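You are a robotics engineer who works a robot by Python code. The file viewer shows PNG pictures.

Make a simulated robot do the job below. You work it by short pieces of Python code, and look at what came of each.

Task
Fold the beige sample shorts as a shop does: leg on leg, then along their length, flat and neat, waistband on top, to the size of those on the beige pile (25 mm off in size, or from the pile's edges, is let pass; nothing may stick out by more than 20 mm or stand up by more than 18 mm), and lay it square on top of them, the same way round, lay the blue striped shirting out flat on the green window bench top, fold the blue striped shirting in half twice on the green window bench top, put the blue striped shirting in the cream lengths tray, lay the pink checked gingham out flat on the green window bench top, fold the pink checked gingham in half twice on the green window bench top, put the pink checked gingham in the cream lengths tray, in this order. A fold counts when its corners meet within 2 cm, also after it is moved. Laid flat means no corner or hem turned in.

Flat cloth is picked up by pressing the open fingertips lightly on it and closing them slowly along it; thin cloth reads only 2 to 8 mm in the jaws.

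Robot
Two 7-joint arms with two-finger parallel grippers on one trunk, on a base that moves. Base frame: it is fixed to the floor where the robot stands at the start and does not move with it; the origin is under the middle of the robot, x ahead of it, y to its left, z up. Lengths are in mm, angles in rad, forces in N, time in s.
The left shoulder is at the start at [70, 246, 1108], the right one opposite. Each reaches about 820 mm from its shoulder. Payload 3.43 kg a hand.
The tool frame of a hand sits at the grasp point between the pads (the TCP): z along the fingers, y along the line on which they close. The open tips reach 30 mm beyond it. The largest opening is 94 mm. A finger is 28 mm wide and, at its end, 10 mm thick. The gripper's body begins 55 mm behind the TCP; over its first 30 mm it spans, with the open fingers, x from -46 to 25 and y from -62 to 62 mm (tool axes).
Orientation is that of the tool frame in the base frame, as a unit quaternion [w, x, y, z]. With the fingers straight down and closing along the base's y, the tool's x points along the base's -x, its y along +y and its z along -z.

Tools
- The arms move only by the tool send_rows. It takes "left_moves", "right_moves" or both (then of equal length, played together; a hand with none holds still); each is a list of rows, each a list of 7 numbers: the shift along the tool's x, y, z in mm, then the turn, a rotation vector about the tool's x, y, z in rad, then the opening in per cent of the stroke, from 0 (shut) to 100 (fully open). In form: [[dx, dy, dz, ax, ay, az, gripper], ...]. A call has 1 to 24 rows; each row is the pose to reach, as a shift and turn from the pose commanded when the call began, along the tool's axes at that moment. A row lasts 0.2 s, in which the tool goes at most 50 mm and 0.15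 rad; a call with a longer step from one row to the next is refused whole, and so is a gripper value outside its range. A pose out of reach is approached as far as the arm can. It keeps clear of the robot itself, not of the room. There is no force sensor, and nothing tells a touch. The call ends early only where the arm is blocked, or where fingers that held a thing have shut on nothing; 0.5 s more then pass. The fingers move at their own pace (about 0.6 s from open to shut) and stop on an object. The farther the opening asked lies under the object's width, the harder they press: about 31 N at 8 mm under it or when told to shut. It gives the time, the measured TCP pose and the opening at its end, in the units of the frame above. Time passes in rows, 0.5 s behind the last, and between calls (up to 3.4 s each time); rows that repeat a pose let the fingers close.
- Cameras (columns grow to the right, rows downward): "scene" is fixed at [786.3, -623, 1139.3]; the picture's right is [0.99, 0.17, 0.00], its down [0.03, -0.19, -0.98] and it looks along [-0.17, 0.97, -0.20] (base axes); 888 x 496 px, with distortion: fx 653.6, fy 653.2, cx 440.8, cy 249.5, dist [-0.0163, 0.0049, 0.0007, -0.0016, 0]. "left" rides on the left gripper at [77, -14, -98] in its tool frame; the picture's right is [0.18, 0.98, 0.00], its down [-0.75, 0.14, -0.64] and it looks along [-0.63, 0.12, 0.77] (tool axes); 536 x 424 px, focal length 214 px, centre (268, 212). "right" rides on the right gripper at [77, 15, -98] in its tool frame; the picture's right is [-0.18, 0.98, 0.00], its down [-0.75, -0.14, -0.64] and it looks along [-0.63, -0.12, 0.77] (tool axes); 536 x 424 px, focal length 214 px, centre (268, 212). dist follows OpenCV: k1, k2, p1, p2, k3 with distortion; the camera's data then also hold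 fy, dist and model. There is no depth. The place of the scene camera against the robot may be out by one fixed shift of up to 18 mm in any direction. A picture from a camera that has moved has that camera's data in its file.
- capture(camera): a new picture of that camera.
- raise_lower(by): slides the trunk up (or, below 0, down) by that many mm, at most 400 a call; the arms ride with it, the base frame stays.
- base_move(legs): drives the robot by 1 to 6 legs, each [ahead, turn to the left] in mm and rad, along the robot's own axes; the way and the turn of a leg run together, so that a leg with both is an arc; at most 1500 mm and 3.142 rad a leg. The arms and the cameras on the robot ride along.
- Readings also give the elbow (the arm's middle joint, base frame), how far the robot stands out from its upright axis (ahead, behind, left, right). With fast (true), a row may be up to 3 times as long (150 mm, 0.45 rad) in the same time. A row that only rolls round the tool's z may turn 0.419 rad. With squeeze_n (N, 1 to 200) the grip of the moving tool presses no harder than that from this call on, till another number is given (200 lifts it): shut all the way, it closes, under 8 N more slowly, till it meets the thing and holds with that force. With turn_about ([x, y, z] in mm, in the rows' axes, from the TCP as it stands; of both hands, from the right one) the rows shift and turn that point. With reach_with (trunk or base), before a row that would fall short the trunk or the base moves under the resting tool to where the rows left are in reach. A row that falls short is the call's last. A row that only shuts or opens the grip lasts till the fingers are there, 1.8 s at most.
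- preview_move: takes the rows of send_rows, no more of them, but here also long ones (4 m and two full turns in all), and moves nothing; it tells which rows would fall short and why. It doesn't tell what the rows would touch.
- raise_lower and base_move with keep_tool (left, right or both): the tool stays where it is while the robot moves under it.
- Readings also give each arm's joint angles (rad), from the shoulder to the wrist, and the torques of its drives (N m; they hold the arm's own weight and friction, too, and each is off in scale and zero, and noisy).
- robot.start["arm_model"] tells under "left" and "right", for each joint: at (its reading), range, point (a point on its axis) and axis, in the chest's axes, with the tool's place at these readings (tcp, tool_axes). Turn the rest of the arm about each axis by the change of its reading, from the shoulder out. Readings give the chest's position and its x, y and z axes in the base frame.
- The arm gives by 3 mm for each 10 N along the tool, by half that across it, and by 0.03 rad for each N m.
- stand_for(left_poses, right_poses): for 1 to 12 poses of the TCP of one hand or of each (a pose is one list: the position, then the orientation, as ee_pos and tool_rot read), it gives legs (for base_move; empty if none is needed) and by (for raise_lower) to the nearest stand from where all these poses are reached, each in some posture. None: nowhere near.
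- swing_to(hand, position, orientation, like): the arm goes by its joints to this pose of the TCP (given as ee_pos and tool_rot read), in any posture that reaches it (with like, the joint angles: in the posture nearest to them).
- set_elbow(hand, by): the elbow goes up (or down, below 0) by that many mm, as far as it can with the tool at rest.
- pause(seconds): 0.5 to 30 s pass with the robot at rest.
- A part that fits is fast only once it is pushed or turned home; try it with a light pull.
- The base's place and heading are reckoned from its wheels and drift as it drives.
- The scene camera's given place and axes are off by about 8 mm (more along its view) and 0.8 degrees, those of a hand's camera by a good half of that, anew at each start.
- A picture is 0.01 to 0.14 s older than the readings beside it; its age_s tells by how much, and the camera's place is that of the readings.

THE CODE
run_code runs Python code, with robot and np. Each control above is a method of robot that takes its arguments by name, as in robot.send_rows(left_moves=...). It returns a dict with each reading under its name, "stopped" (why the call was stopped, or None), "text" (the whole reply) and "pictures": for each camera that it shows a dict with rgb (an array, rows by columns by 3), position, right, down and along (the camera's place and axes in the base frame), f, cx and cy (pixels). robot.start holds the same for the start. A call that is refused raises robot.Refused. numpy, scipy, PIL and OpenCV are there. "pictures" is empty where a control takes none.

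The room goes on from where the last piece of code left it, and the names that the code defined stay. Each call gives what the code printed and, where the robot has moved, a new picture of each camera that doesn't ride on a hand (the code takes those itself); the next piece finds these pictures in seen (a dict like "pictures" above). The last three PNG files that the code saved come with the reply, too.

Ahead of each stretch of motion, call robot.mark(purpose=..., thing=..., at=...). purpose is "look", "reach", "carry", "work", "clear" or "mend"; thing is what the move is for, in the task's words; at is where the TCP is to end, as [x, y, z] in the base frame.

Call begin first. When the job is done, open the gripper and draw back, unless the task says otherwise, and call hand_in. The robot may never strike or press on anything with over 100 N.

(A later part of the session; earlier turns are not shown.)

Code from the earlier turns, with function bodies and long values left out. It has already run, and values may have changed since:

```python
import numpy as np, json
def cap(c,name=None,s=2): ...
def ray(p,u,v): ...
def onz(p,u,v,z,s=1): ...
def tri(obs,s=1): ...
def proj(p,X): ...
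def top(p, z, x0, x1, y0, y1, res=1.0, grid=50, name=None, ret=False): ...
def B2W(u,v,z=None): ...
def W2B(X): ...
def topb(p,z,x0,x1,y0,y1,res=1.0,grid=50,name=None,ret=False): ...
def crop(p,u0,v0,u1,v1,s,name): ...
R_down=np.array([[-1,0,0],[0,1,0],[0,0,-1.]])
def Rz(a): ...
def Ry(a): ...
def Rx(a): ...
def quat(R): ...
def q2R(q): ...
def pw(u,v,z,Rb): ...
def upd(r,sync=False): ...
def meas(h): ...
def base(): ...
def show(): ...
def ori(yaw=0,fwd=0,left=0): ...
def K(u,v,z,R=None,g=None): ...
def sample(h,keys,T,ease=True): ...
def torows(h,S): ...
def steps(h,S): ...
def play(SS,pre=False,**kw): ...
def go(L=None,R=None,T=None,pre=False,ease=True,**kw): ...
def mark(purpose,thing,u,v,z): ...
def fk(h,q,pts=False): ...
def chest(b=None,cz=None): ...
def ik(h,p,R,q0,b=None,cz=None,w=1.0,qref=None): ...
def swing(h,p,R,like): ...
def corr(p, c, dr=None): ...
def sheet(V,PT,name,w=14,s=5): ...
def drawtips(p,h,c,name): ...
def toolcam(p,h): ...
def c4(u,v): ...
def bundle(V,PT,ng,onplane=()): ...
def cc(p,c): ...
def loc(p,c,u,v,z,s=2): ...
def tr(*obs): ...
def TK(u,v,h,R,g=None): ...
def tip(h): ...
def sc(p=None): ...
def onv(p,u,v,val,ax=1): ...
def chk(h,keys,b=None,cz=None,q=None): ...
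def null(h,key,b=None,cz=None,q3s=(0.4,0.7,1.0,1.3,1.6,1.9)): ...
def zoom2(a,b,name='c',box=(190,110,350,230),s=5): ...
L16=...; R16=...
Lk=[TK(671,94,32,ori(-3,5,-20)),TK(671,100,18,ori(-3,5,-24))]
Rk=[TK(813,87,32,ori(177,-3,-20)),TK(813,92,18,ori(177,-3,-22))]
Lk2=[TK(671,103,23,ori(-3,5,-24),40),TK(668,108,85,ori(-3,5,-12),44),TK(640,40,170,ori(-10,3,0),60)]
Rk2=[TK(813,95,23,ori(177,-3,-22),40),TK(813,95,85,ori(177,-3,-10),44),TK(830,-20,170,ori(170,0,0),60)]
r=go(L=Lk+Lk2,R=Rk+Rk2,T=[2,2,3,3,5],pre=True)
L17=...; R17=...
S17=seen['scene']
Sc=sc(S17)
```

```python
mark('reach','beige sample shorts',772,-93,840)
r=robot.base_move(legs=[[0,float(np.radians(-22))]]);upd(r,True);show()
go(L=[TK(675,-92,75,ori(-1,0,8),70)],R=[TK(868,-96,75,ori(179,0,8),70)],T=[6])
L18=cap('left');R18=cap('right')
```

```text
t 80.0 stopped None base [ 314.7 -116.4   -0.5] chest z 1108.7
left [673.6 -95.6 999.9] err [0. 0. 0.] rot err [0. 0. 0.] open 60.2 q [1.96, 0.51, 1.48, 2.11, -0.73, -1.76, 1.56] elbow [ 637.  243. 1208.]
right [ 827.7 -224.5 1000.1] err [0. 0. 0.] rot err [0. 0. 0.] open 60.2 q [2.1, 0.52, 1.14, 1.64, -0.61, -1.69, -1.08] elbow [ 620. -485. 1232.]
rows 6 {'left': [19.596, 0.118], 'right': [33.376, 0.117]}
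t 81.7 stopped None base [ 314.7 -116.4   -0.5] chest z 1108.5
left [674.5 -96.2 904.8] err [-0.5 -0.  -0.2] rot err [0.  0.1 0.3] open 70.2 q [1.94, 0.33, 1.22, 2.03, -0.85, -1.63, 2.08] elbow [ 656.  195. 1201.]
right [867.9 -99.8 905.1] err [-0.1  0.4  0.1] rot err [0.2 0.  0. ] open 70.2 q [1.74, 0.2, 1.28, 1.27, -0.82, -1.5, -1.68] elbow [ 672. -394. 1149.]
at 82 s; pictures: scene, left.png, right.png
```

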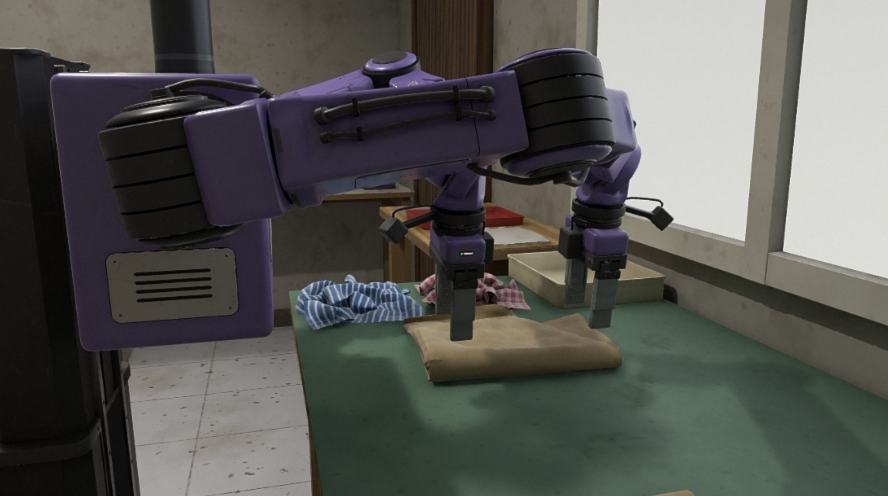

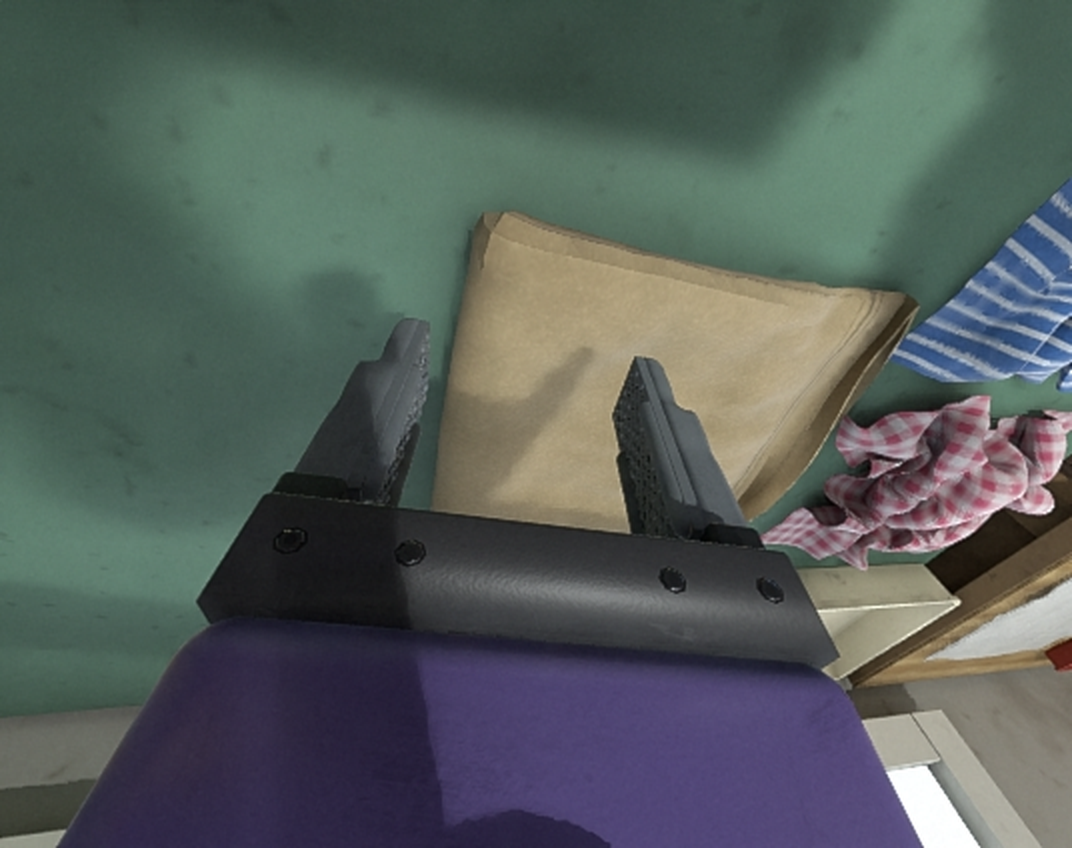

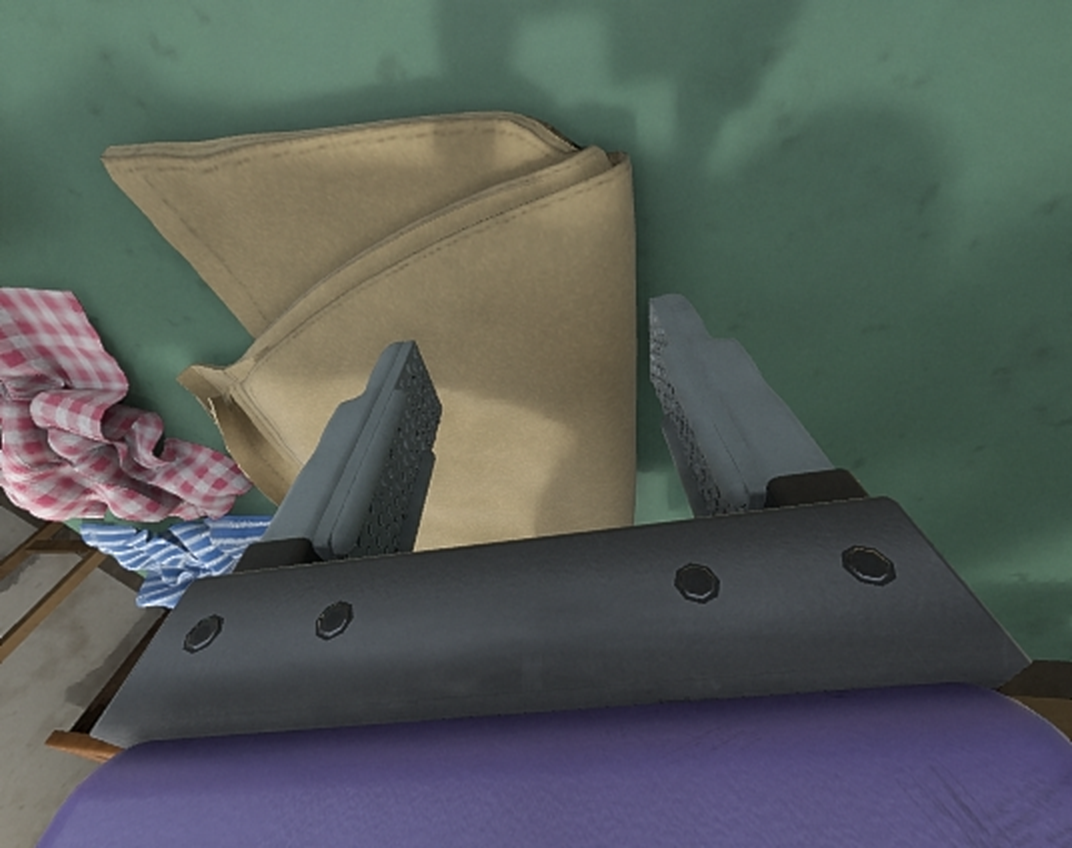

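```python
for px in((474,232),(450,380),(434,500)):print('L',loc(L18,'left',*px,816))
for px in((631,165),(636,300),(635,520)):print('R',loc(R18,'right',*px,816))
print('spine',loc(L18,'left',487,213,820),loc(L18,'left',680,262,822),loc(L18,'left',905,293,818),'hem corner',loc(R18,'right',103,158,819),'waist far',loc(R18,'right',178,378,820),'side',loc(R18,'right',500,113,815))
topb(cc(R18,'right'),818,700,1000,-200,220,0.5,50,'b')
```

```text
L [ 646.1 -113.1  816. ]
L [ 720.9 -119.5  816. ]
L [ 817.6 -125.7  816. ]
R [ 904.2 -127.2  816. ]
R [ 854.3 -126.4  816. ]
R [ 703.  -118.1  816. ]
spine [ 637.1 -108.8  820. ] [645.1 -22.1 822. ] [646.4 109.8 818. ] hem corner [943.   72.6 819. ] waist far [844.3 126.  820. ] side [927.  -85.5 815. ]
at 82 s; pictures: b.png
```

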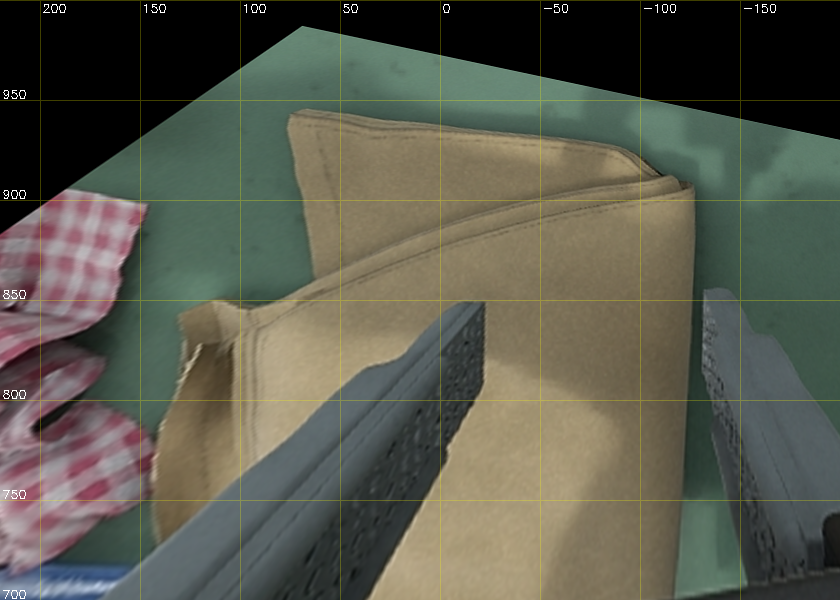

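```python
def oriy(yaw,t,sgn=1,splay=0):
    # closing line along the turned v axis; fingers lean toward the inner tip by t
    return Rz(yaw)@Rx(t)@Ry(-splay)@(Rz(0) if sgn>0 else Rz(180))@R_down
def scoop(I,yaw,o,hin,sgn,g=None,t=None,dh=0):
    t=np.degrees(np.arcsin((hin+1.2)/(o+8))) if t is None else t
    R=oriy(yaw,t,sgn);y=Rz(yaw)@Rx(t)@np.array([0,1.,0])
    m=np.array([I[0],I[1],hin+dh])-o/2*y
    return TK(*m,R,o if g is None else g)
IL=(692,-59);IR=(870,-69)
go(L=[scoop(IL,-3,70,9,1,dh=25),scoop(IL,-3,70,9,1)],R=[scoop(IR,-3,70,9,-1,dh=25),scoop(IR,-3,70,9,-1)],T=[3,3])
L19=cap('left');R19=cap('right')
```

```text
rows 6 {'left': [18.706, 0.016], 'right': [17.808, 0.016]}
t 83.3 stopped None base [ 314.7 -116.4   -0.5] chest z 1108.5
left [689.7 -97.6 835.8] err [-0.2 -0.1  1.3] rot err [-0.  -0.   0.2] open 69.9 q [1.78, 0.29, 1.14, 1.95, -1.06, -1.53, 2.0] elbow [ 670.  185. 1157.]
right [ 868.3 -107.9  836. ] err [ 0.3 -0.3  1.5] rot err [ 0.1 -0.   0. ] open 70.2 q [1.63, 0.19, 1.23, 1.26, -0.95, -1.38, -1.7] elbow [ 675. -393. 1115.]
at 83 s; pictures: scene, left.png, right.png
```

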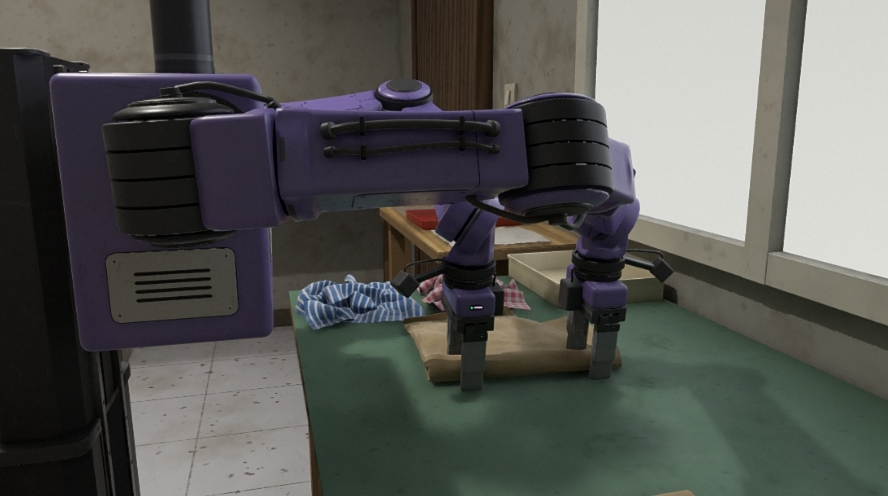

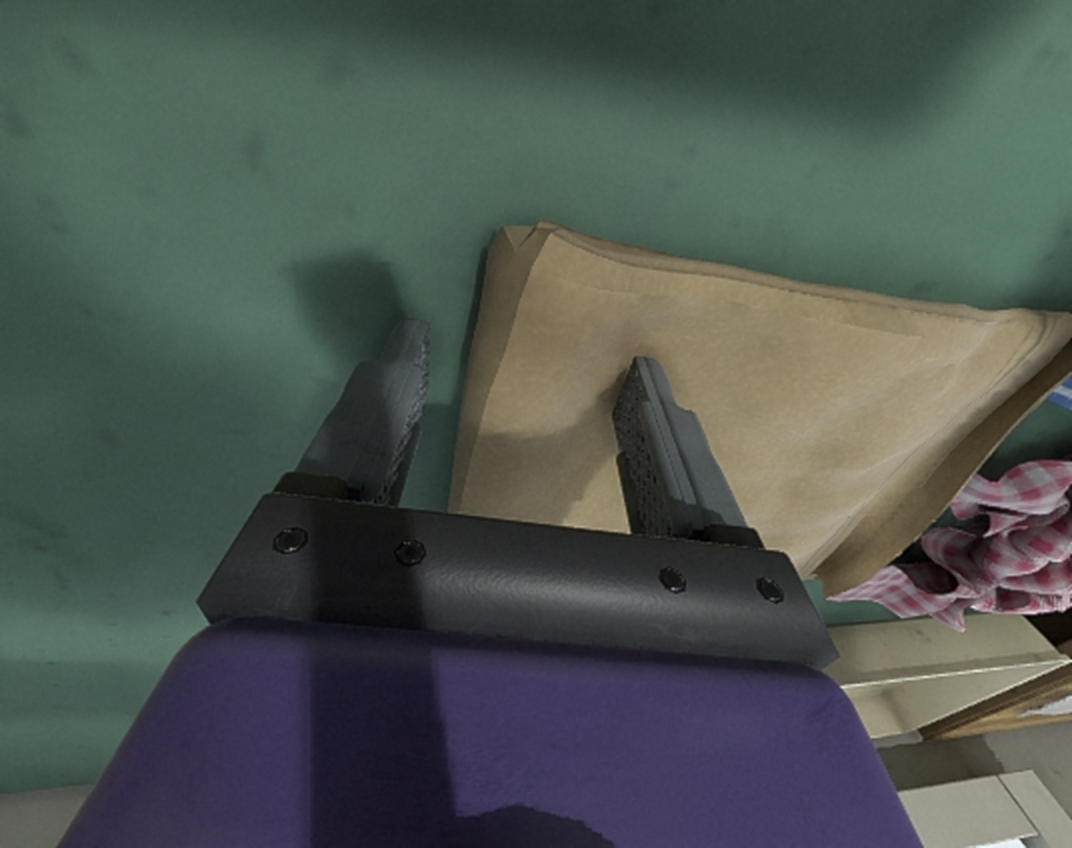

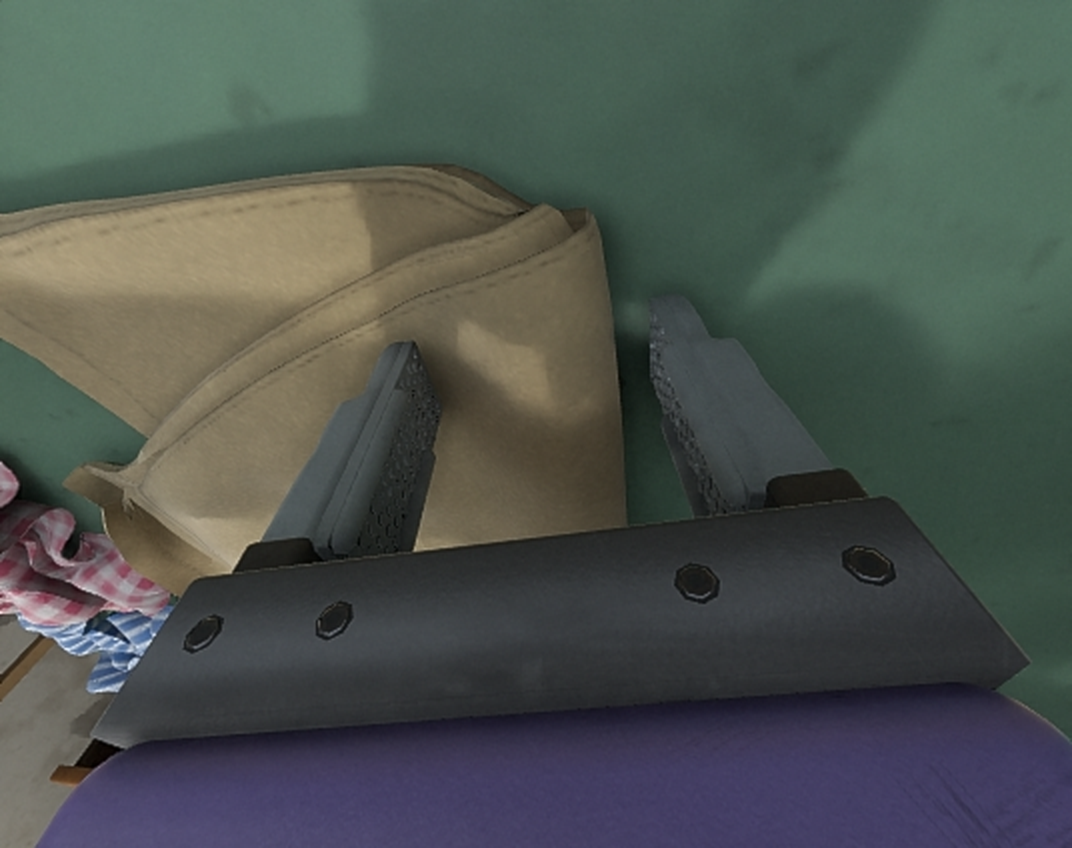

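```python
mark('work','beige sample shorts',780,-80,835)
def sck(I,yaw,sgn,hin):
    return [scoop(I,yaw,66,hin,sgn,g=70),scoop(I,yaw,46,hin,sgn,g=50),scoop(I,yaw,30,hin,sgn,g=34),scoop(I,yaw,20,hin,sgn,g=20,t=19),scoop(I,yaw,16,hin,sgn,g=0,t=19,dh=1)]
Lk=sck(IL,-3,1,8.5);Rk=sck(IR,-3,-1,8.5)
r=go(L=Lk,R=Rk,T=[1,3,3,2,2],ease=False,pre=True)
if 'short' not in r['text']:
    go(L=Lk,R=Rk,T=[1,3,3,2,2],ease=False)
    L20=cap('left');R20=cap('right')
```

```text
rows 11 {'left': [2.878, 0.037], 'right': [2.878, 0.037]}
every row is in reach
rows 11 {'left': [2.878, 0.037], 'right': [2.878, 0.037]}
t 86.0 stopped None base [ 314.7 -116.4   -0.5] chest z 1108.1
left [691.1 -77.7 837.9] err [ 0.  -1.4  2.3] rot err [ 0.1 -0.4 -0. ] open 13.2 q [1.86, 0.19, 1.06, 1.9, -0.93, -1.67, 2.07] elbow [ 670.  157. 1176.]
right [868.4 -87.1 838. ] err [-0.6 -0.7  2.4] rot err [ 0.2 -0.1  0. ] open 14.3 q [1.57, 0.26, 1.3, 1.3, -0.98, -1.2, -1.81] elbow [ 673. -411. 1101.]
at 86 s; pictures: scene, left.png, right.png
```

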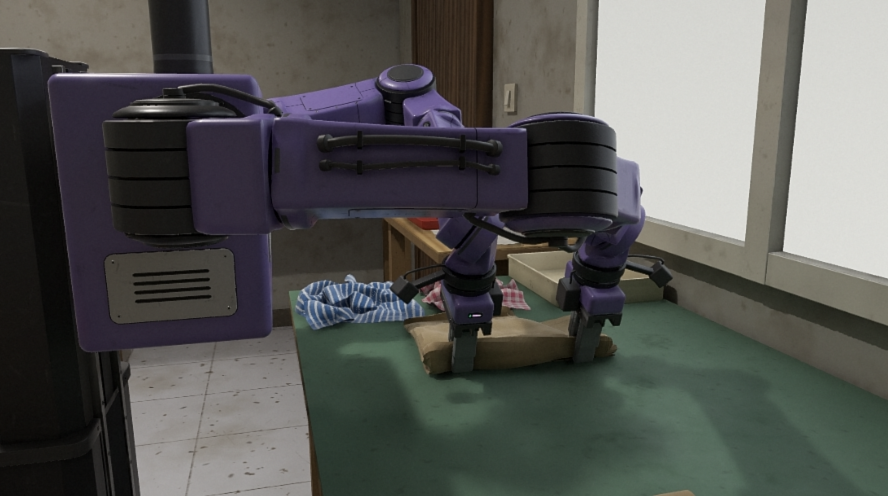

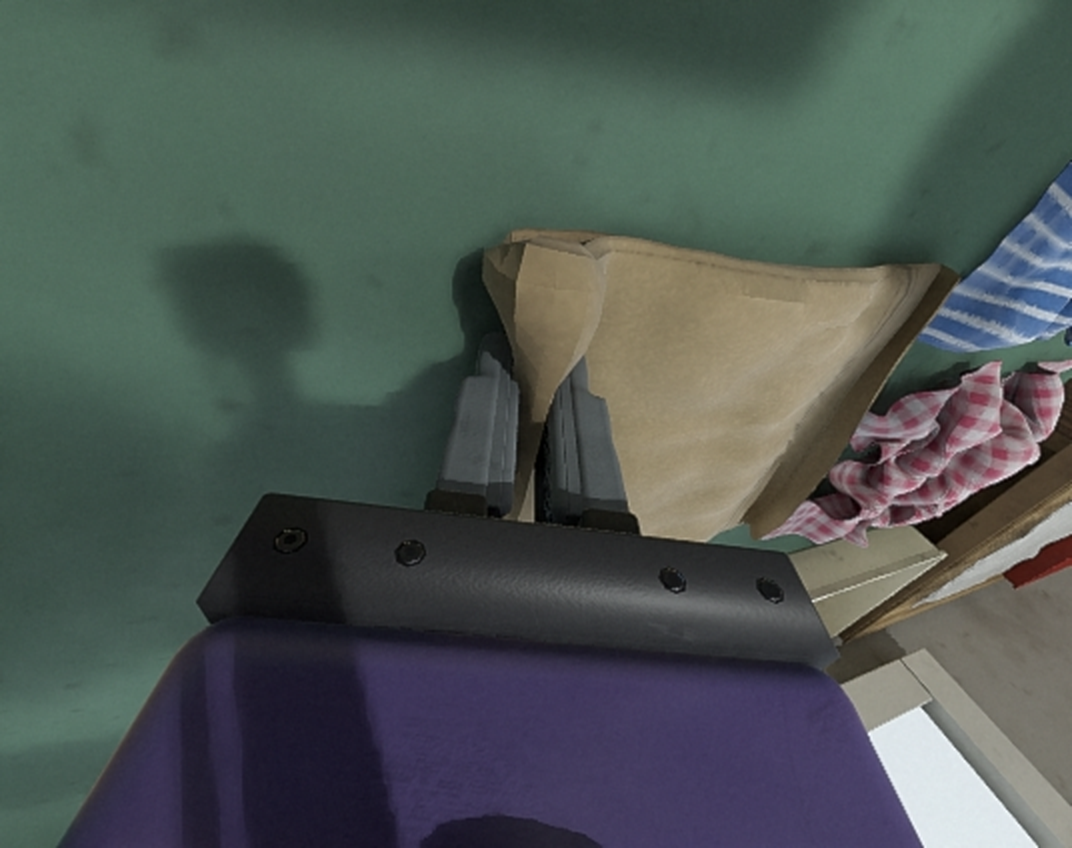

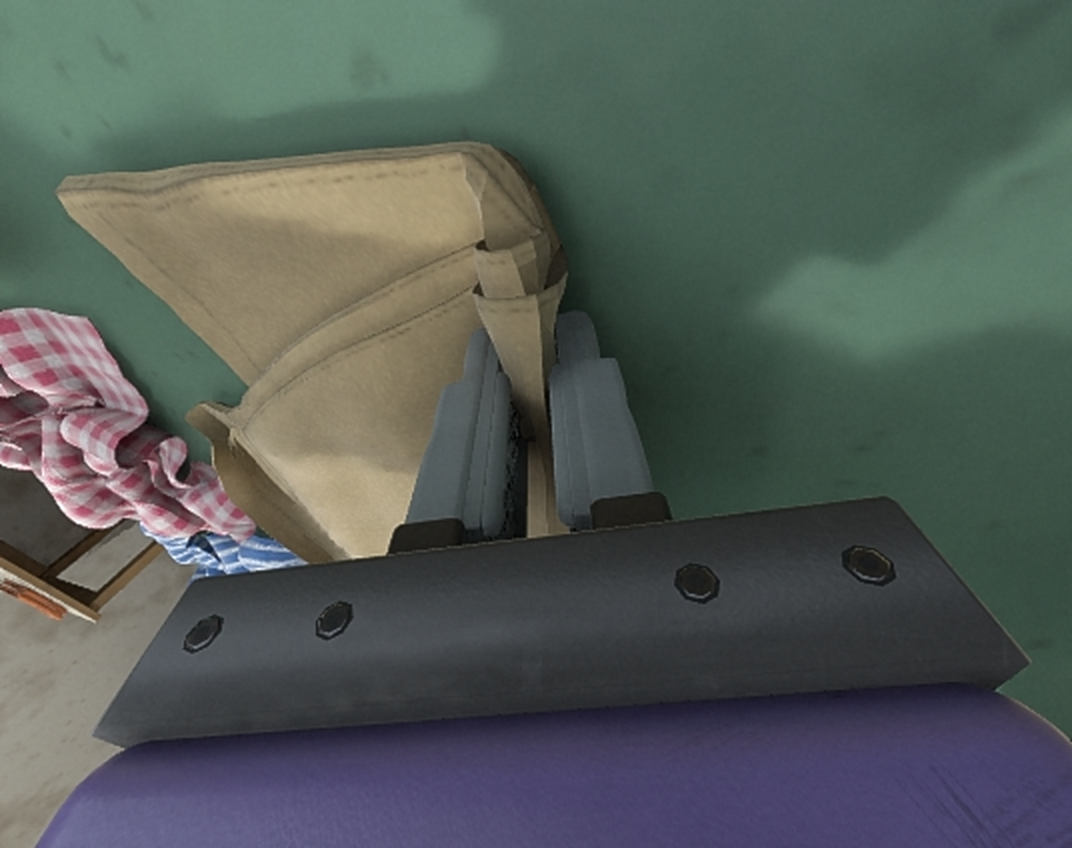

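```python
print(tip('left'),tip('right'))
mark('carry','beige sample shorts',670,-575,870)
Lk=[TK(692,-64,50,oriy(-3,19,1)),TK(693,-45,170,oriy(-3,15,1)),TK(693,-50,275,oriy(-3,10,1))]
Rk=[TK(869,-73,50,oriy(-3,19,-1)),TK(870,-54,170,oriy(-3,15,-1)),TK(870,-59,275,oriy(-3,10,-1))]
r=go(L=Lk,R=Rk,T=[3,4,5],pre=True)
if 'short' not in r['text']:
    go(L=Lk,R=Rk,T=[3,4,5])
    L21=cap('left');R21=cap('right')
```

```text
[691.8 -67.9   9.3] [869.  -77.2   9.4]
rows 12 {'left': [34.589, 0.023], 'right': [34.561, 0.023]}
every row is in reach
rows 12 {'left': [34.589, 0.023], 'right': [34.561, 0.023]}
t 89.2 stopped None base [ 314.7 -116.4   -0.5] chest z 1108.9
left [ 693.2  -55.  1104.8] err [ 0.5  0.2 -0. ] rot err [ 0.1  0.2 -0.1] open 12.4 q [2.36, 0.46, 1.33, 1.89, -0.23, -2.05, 1.95] elbow [ 586.  230. 1297.]
right [ 869.7  -63.2 1104.4] err [-0.   1.  -0.4] rot err [ 0.  -0.   0.2] open 13.2 q [2.02, 0.03, 1.42, 0.97, -0.41, -1.91, -1.54] elbow [ 650. -345. 1231.]
at 90 s; pictures: scene, left.png, right.png
```

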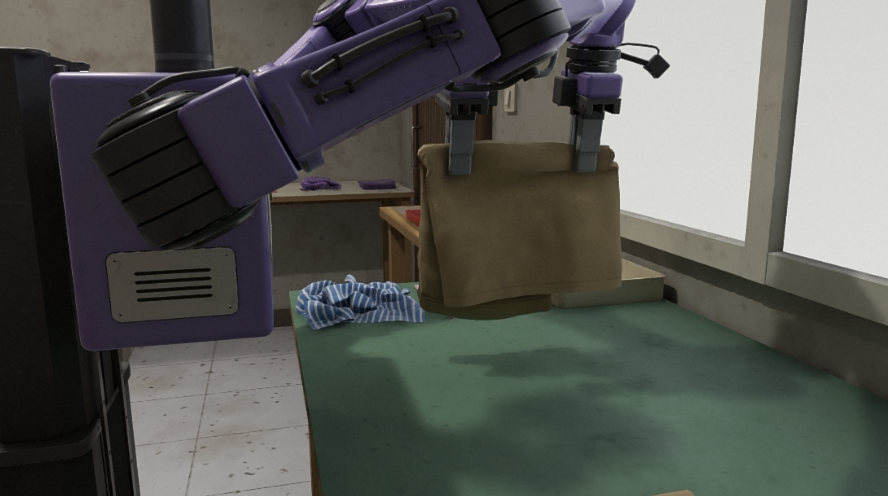

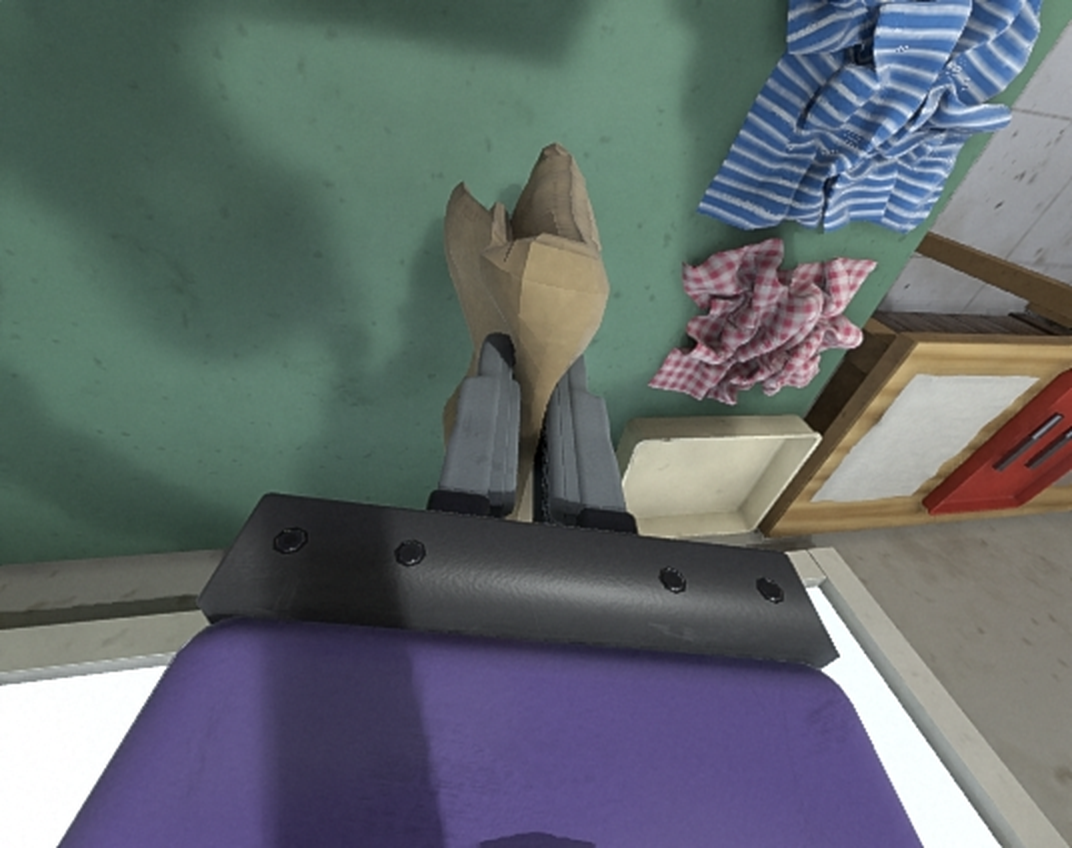

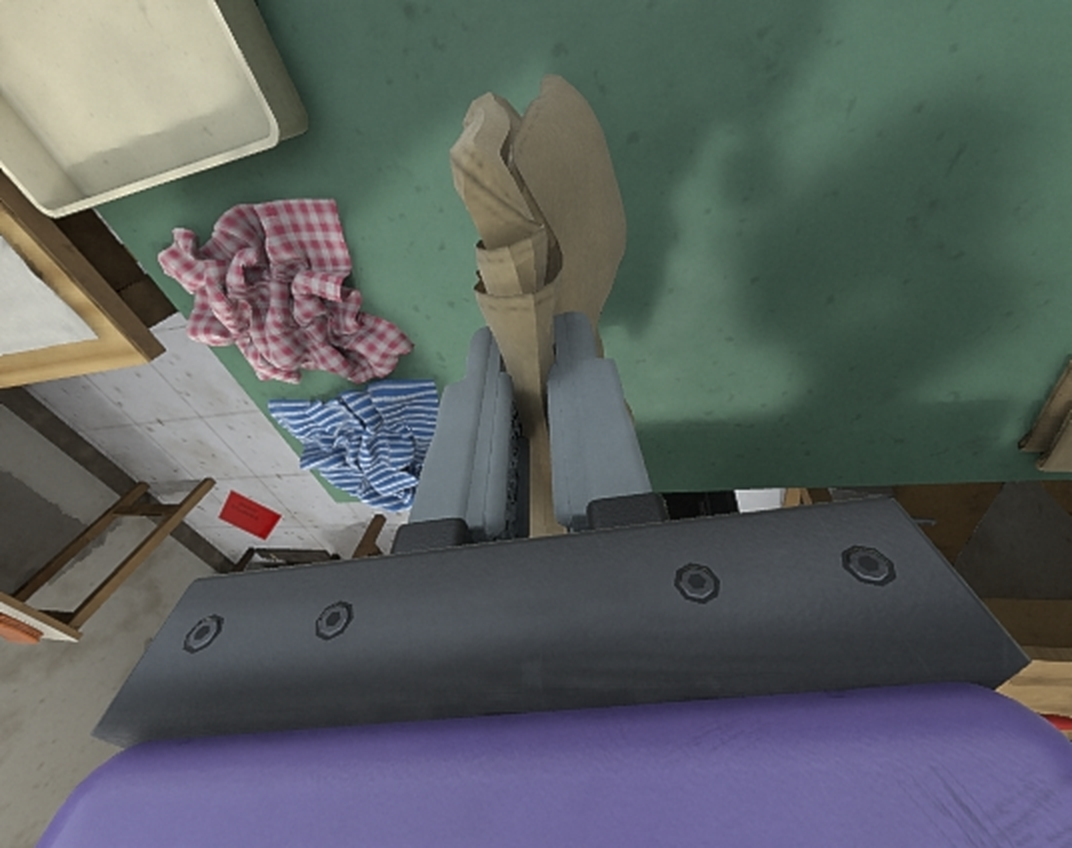

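```python
Sc=sc()
print('hem',onv(Sc,450,306,-80),onv(Sc,618,287,-85),'waist',onv(Sc,480,319,-25),onv(Sc,422,305,-35),'top',onv(Sc,520,143,-65))
for b in([343,-157,-56],[345,-160,-60]):
    print(b)
    for u,h,t in((720,275,20),(815,250,40),(790,205,40),(690,120,40),(585,38,40)):
        chk('left',[TK(u,-494,h,ori(-90,t))],b);chk('right',[TK(u,-672,h,ori(90,t))],b)
```

```text
hem [679.7 -80.  893.7] [924.6 -85.  904.3] waist [739.1 -25.  853.9] [651.2 -35.  884.5] top [ 780.5  -65.  1107. ]
[343, -157, -56]
left [ 710. -494. 1103.] q [ 2.14  0.5   1.41  1.71 -0.53 -2.29  1.38] err 0.0 elbow [ 808. -203. 1249.]
right [ 710. -672. 1103.] q [ 2.    0.09  1.33  0.87 -0.55 -1.63 -1.31] err 0.0 elbow [ 329. -573. 1225.]
left [ 796. -494. 1073.] q [ 2.11  0.56  1.27  1.78 -0.88 -2.32  1.34] err 0.0 elbow [ 822. -193. 1235.]
right [ 796. -672. 1073.] q [ 1.87  0.01  1.35  0.78 -0.73 -1.12 -1.55] err 0.0 elbow [ 355. -569. 1188.]
left [ 771. -494. 1028.] q [ 2.07  0.51  1.22  1.84 -0.94 -2.25  1.42] err 0.0 elbow [ 818. -209. 1227.]
right [ 771. -672. 1028.] q [ 1.83  0.16  1.33  1.03 -0.86 -0.99 -1.5 ] err 0.0 elbow [ 321. -597. 1177.]
left [ 671. -494.  943.] q [ 1.99  0.24  1.14  1.87 -0.94 -2.13  1.68] err 0.0 elbow [ 771. -276. 1214.]
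right [ 671. -672.  943.] q [ 1.72  0.55  1.32  1.54 -1.21 -0.82 -1.37] err 0.0 elbow [ 218. -639. 1141.]
left [ 566. -494.  861.] q [ 1.87 -0.13  1.07  1.73 -0.93 -2.02  1.86] err 0.0 elbow [ 687. -341. 1180.]
right [ 566. -672.  861.] q [ 1.54  0.89  1.32  1.83 -1.46 -0.71 -1.41] err 0.0 elbow [ 122. -638. 1096.]
[345, -160, -60]
left [ 710. -494. 1103.] q [ 2.18  0.61  1.38  1.8  -0.5  -2.3   1.43] err 0.0 elbow [ 821. -210. 1250.]
right [ 710. -672. 1103.] q [ 1.98 -0.05  1.35  0.72 -0.52 -1.66 -1.36] err 0.0 elbow [ 338. -552. 1218.]
left [ 796. -494. 1073.] q [ 2.15  0.67  1.24  1.87 -0.84 -2.38  1.41] err 0.0 elbow [ 835. -200. 1234.]
right [ 796. -672. 1073.] q [ 1.85 -0.15  1.36  0.6  -0.65 -1.17 -1.62] err 0.0 elbow [ 366. -544. 1180.]
left [ 771. -494. 1028.] q [ 2.1   0.62  1.19  1.93 -0.9  -2.29  1.48] err 0.0 elbow [ 831. -217. 1227.]
right [ 771. -672. 1028.] q [ 1.81  0.03  1.34  0.91 -0.8  -1.01 -1.56] err 0.0 elbow [ 326. -579. 1172.]
left [ 671. -494.  943.] q [ 2.01  0.32  1.11  1.96 -0.91 -2.15  1.74] err 0.0 elbow [ 782. -290. 1218.]
right [ 671. -672.  943.] q [ 1.72  0.44  1.32  1.47 -1.16 -0.82 -1.43] err 0.0 elbow [ 220. -628. 1142.]
left [ 566. -494.  861.] q [ 1.89 -0.06  1.05  1.8  -0.91 -2.02  1.92] err 0.0 elbow [ 695. -359. 1184.]
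right [ 566. -672.  861.] q [ 1.53  0.78  1.33  1.77 -1.43 -0.72 -1.45] err 0.0 elbow [ 122. -631. 1094.]
at 90 s; pictures: none, as the robot has not moved
```

```python
r=robot.base_move(legs=[[0,float(np.radians(-54.5))],[50,0]]);upd(r,True);show()
L22=cap('left');R22=cap('right')
print(tip('left'),tip('right'))
```

```text
t 96.1 stopped None base [ 341.3 -158.   -55.6] chest z 1108.9
left [ 610.3 -430.9 1104.7] err [0. 0. 0.] rot err [0. 0. 0.] open 11.6 q [2.36, 0.46, 1.32, 1.89, -0.23, -2.05, 1.95] elbow [ 784. -180. 1297.]
right [ 703.1 -581.4 1104.7] err [0. 0. 0.] rot err [0. 0. 0.] open 12.7 q [2.02, 0.03, 1.41, 0.97, -0.41, -1.91, -1.53] elbow [ 346. -560. 1232.]
[ 614.7 -428.2  274.9] [ 707.5 -578.7  274.8]
at 97 s; pictures: scene, left.png, right.png
```

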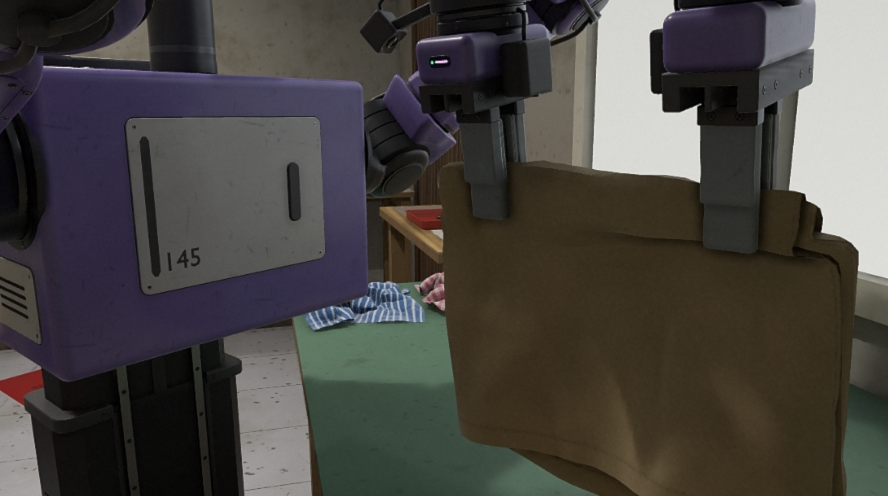

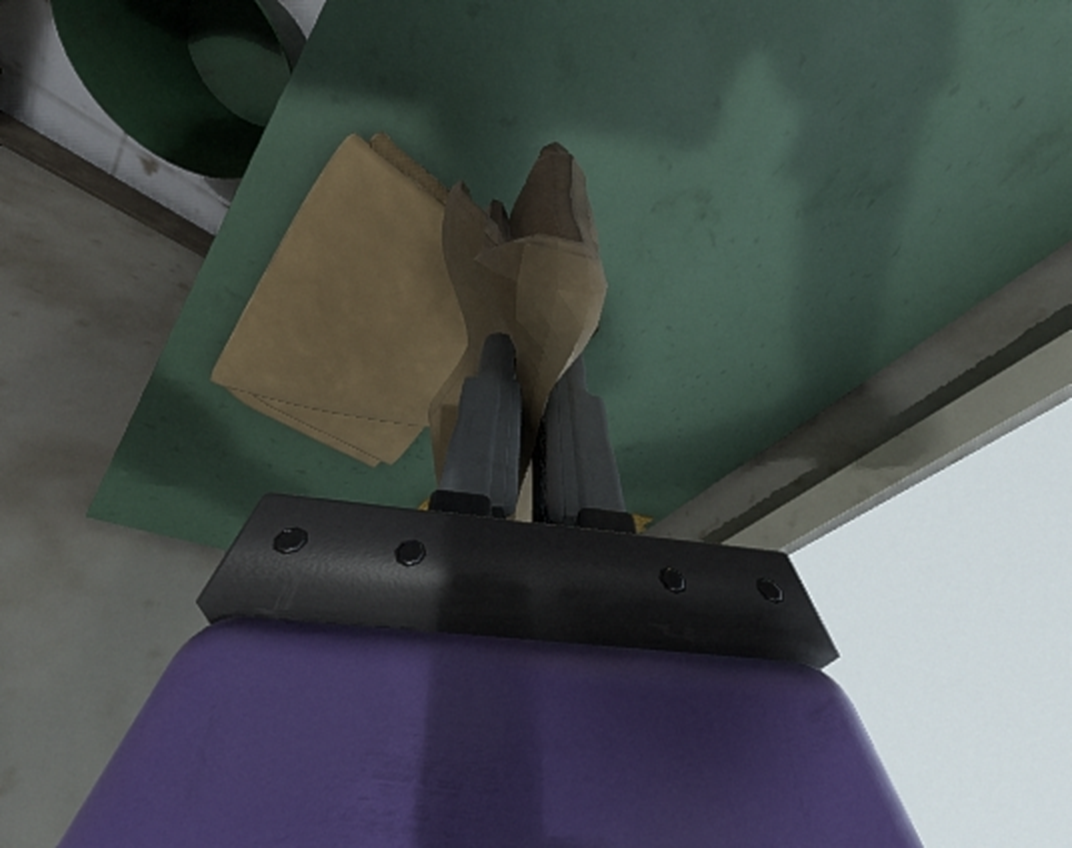

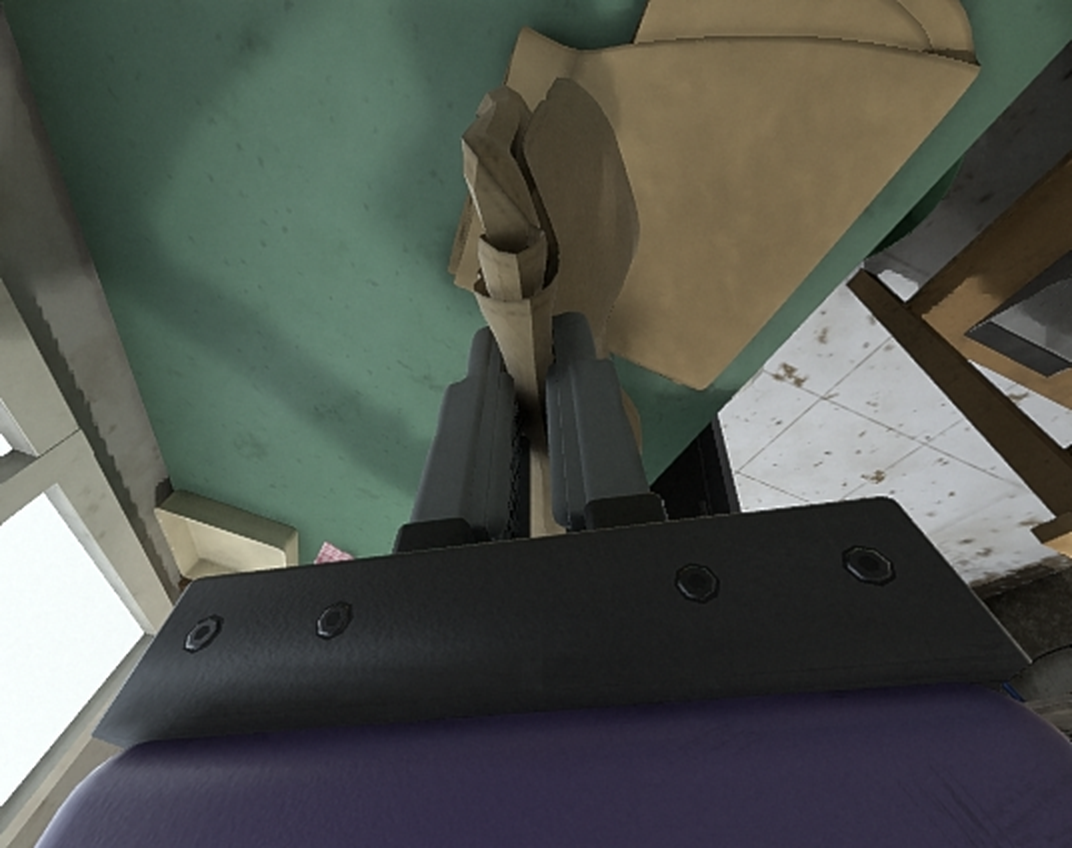

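```python
print('near-left',tr((L22,'left',353,135),(R22,'right',703,390)),loc(L22,'left',353,135,825),loc(R22,'right',703,390,825))
print('near-right',tr((L22,'left',211,379),(R22,'right',980,65)),loc(L22,'left',211,379,825),loc(R22,'right',980,65,825))
print('hem upper',loc(L22,'left',391,464,822),'hem lower',loc(L22,'left',374,466,812),loc(L22,'left',374,466,819))
print('waist right',loc(R22,'right',524,28,825),'waist left',loc(R22,'right',455,283,825),'lower near-left',loc(L22,'left',378,134,810))
topb(cc(L22,'left'),822,480,850,-820,-380,0.5,50,'a')
topb(cc(R22,'right'),824,480,850,-820,-380,0.5,50,'b')
```

```text
near-left (array([ 526.4, -454.7,  830.8]), [1.1, 1.1]) [ 525.2 -456.5  825. ] [ 524.4 -450.9  825. ]
near-right (array([ 520.9, -718. ,  821.4]), [2.2, 2.2]) [ 519.5 -716.7  825. ] [ 525.1 -716.1  825. ]
hem upper [ 714.9 -733.4  822. ] hem lower [ 704.4 -756.5  812. ] [ 701.4 -749.7  819. ]
waist right [ 783.  -635.4  825. ] waist left [ 785.  -450.5  825. ] lower near-left [ 537.5 -447.6  810. ]
at 97 s; pictures: a.png, b.png
```

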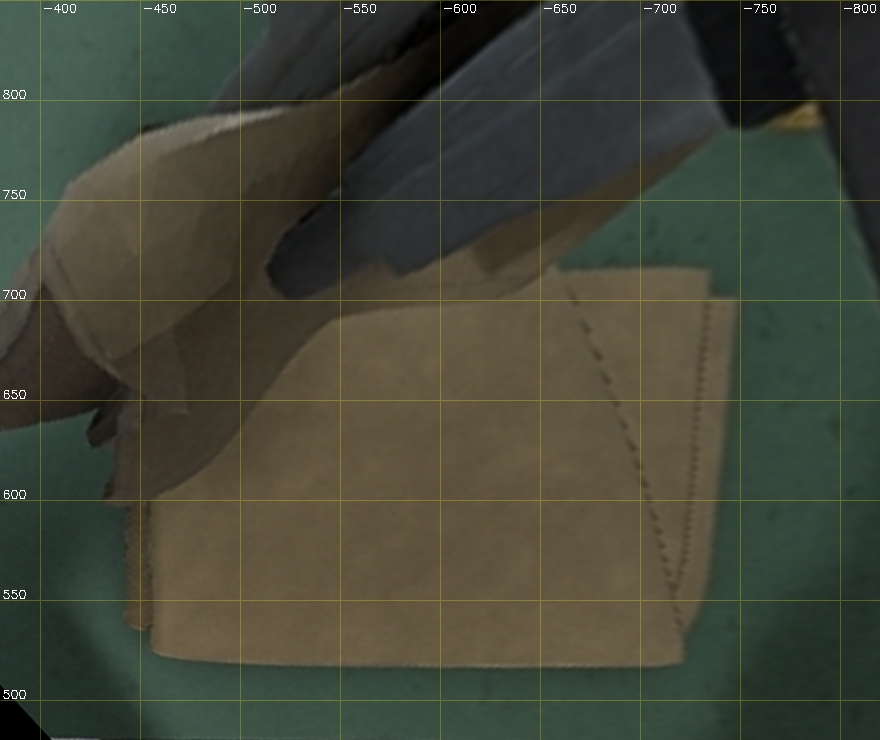

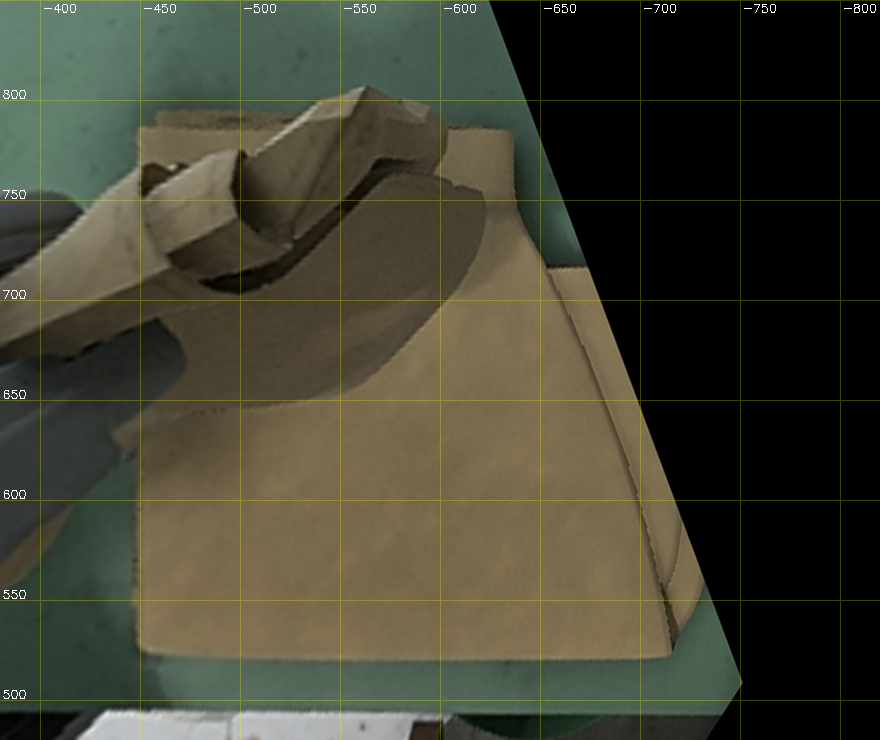

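```python
def pair(u,v,h,t,ang=-90,sep=177):
    # left tip at (u,v); right tip sep farther along direction ang
    a=np.radians(ang);return TK(u,v,h,oriy(ang,t,1)),TK(u+sep*np.cos(a),v+sep*np.sin(a),h,oriy(ang,t,-1))
PP=[pair(715,-470,275,22,-75),pair(806,-504,264,36),pair(797,-504,236,38),pair(762,-504,208,40),pair(712,-504,174,40),pair(655,-504,128,40),pair(604,-504,80,40)]
Lk=[p[0] for p in PP];Rk=[p[1] for p in PP];T=[4,5,2,2,3,3,3]
r=go(L=Lk,R=Rk,T=T,pre=True)
if 'short' not in r['text']:
    go(L=Lk,R=Rk,T=T)
    L23=cap('left');R23=cap('right')
```

```text
rows 22 {'left': [29.206, 0.101], 'right': [26.663, 0.101]}
every row is in reach
rows 22 {'left': [29.206, 0.101], 'right': [26.663, 0.101]}
t 102.8 stopped None base [ 341.3 -158.2  -55.6] chest z 1109.8
left [ 584.5 -504.3  903.3] err [-0.2 -0.3  0. ] rot err [0.1 0.2 0.2] open 11.3 q [1.87, -0.04, 1.17, 1.73, -0.88, -2.17, 1.86] elbow [ 714. -327. 1185.]
right [ 584.6 -680.2  902.8] err [-0.1  0.8 -0.5] rot err [-0.2 -0.1 -0. ] open 12.2 q [1.85, 0.8, 1.06, 1.81, -1.25, -0.61, -1.47] elbow [ 148. -639. 1157.]
at 104 s; pictures: scene, left.png, right.png
```

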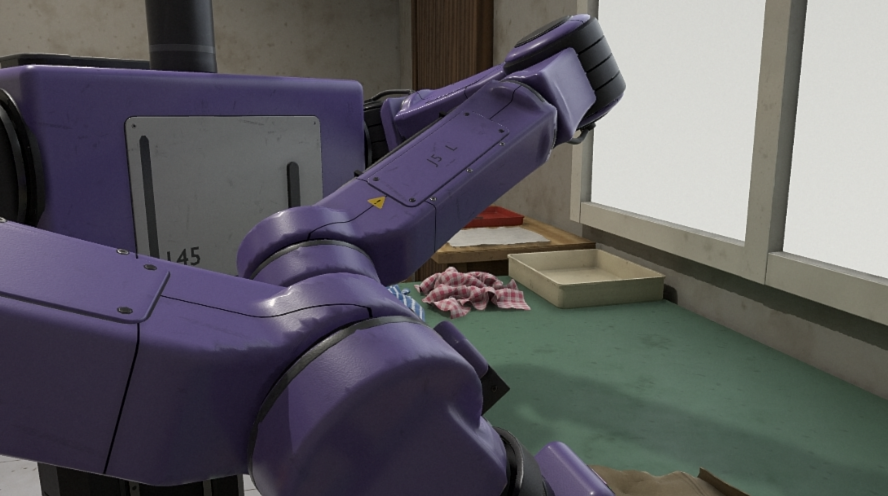

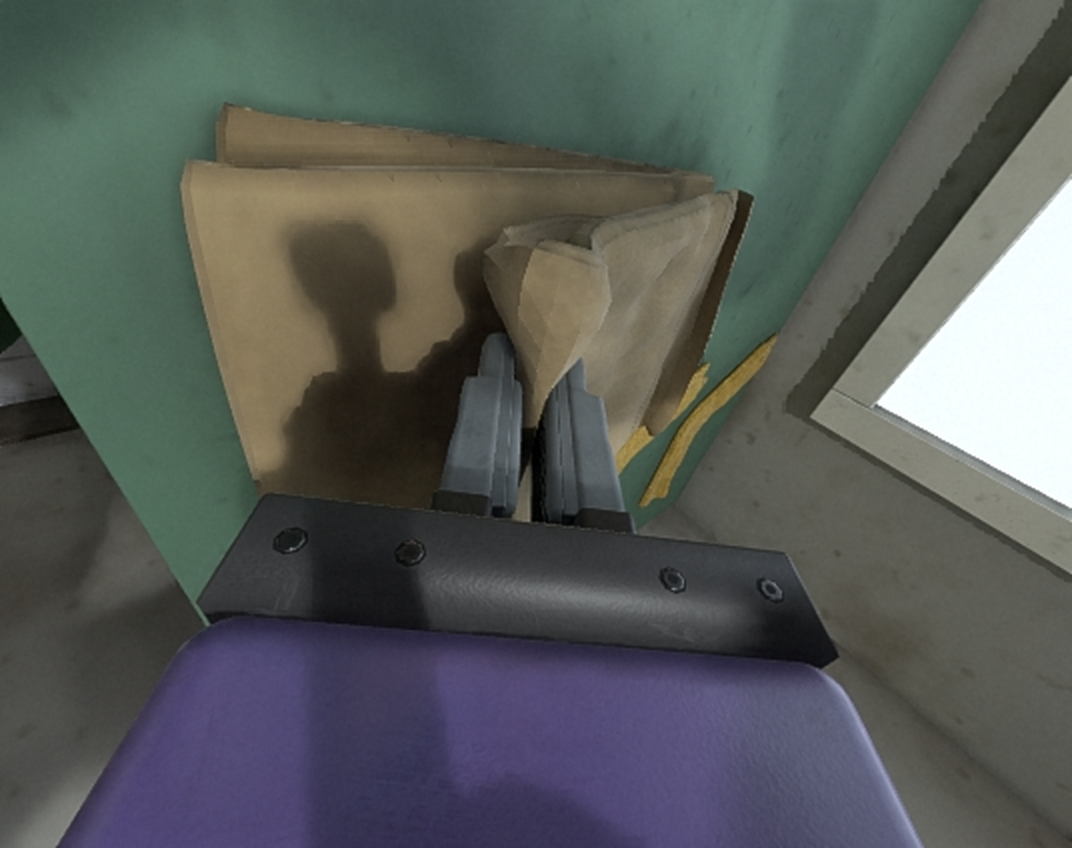

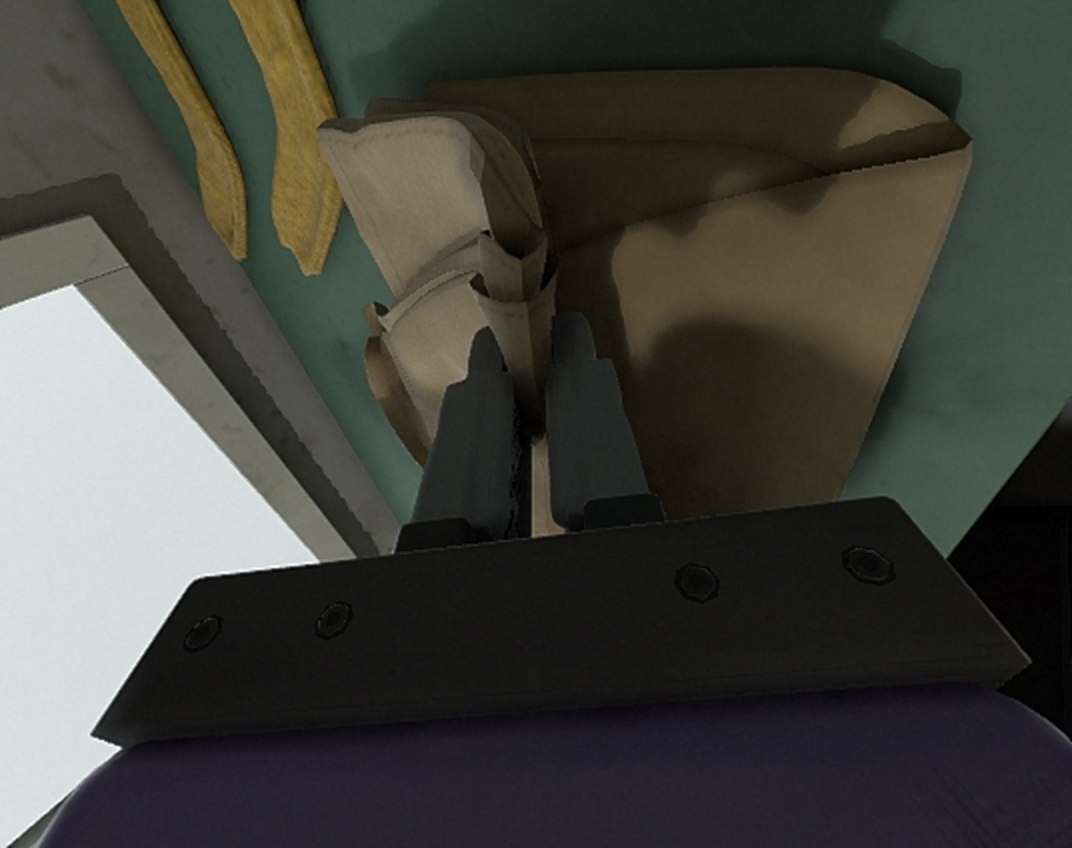

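```python
print('pile near-left',loc(L23,'left',188,161,824),'pile waist-left',loc(L23,'left',713,179,823),'my waist-left',loc(L23,'left',738,191,835),loc(L23,'left',754,196,845))
print('pile near-right',loc(R23,'right',972,141,824),'pile hem',loc(R23,'right',427,82,818),'my hem low',loc(R23,'right',368,100,822),'my hem top',loc(R23,'right',317,126,838))
print('my waist right',tr((L23,'left',650,432),(R23,'right',366,343)))
print(tip('left'),tip('right'))
```

```text
pile near-left [ 526.9 -454.9  824. ] pile waist-left [ 781.2 -451.7  823. ] my waist-left [ 793.2 -454.7  835. ] [ 794.6 -454.6  845. ]
pile near-right [ 521.  -720.9  824. ] pile hem [ 699.  -752.2  818. ] my hem low [ 739.3 -751.1  822. ] my hem top [ 765.  -746.1  838. ]
my waist right (array([ 785.6, -630.8,  854.6]), [1.0, 1.0])
[ 603.7 -504.2   80. ] [ 603.9 -680.3   79.5]
at 104 s; pictures: none, as the robot has not moved
```

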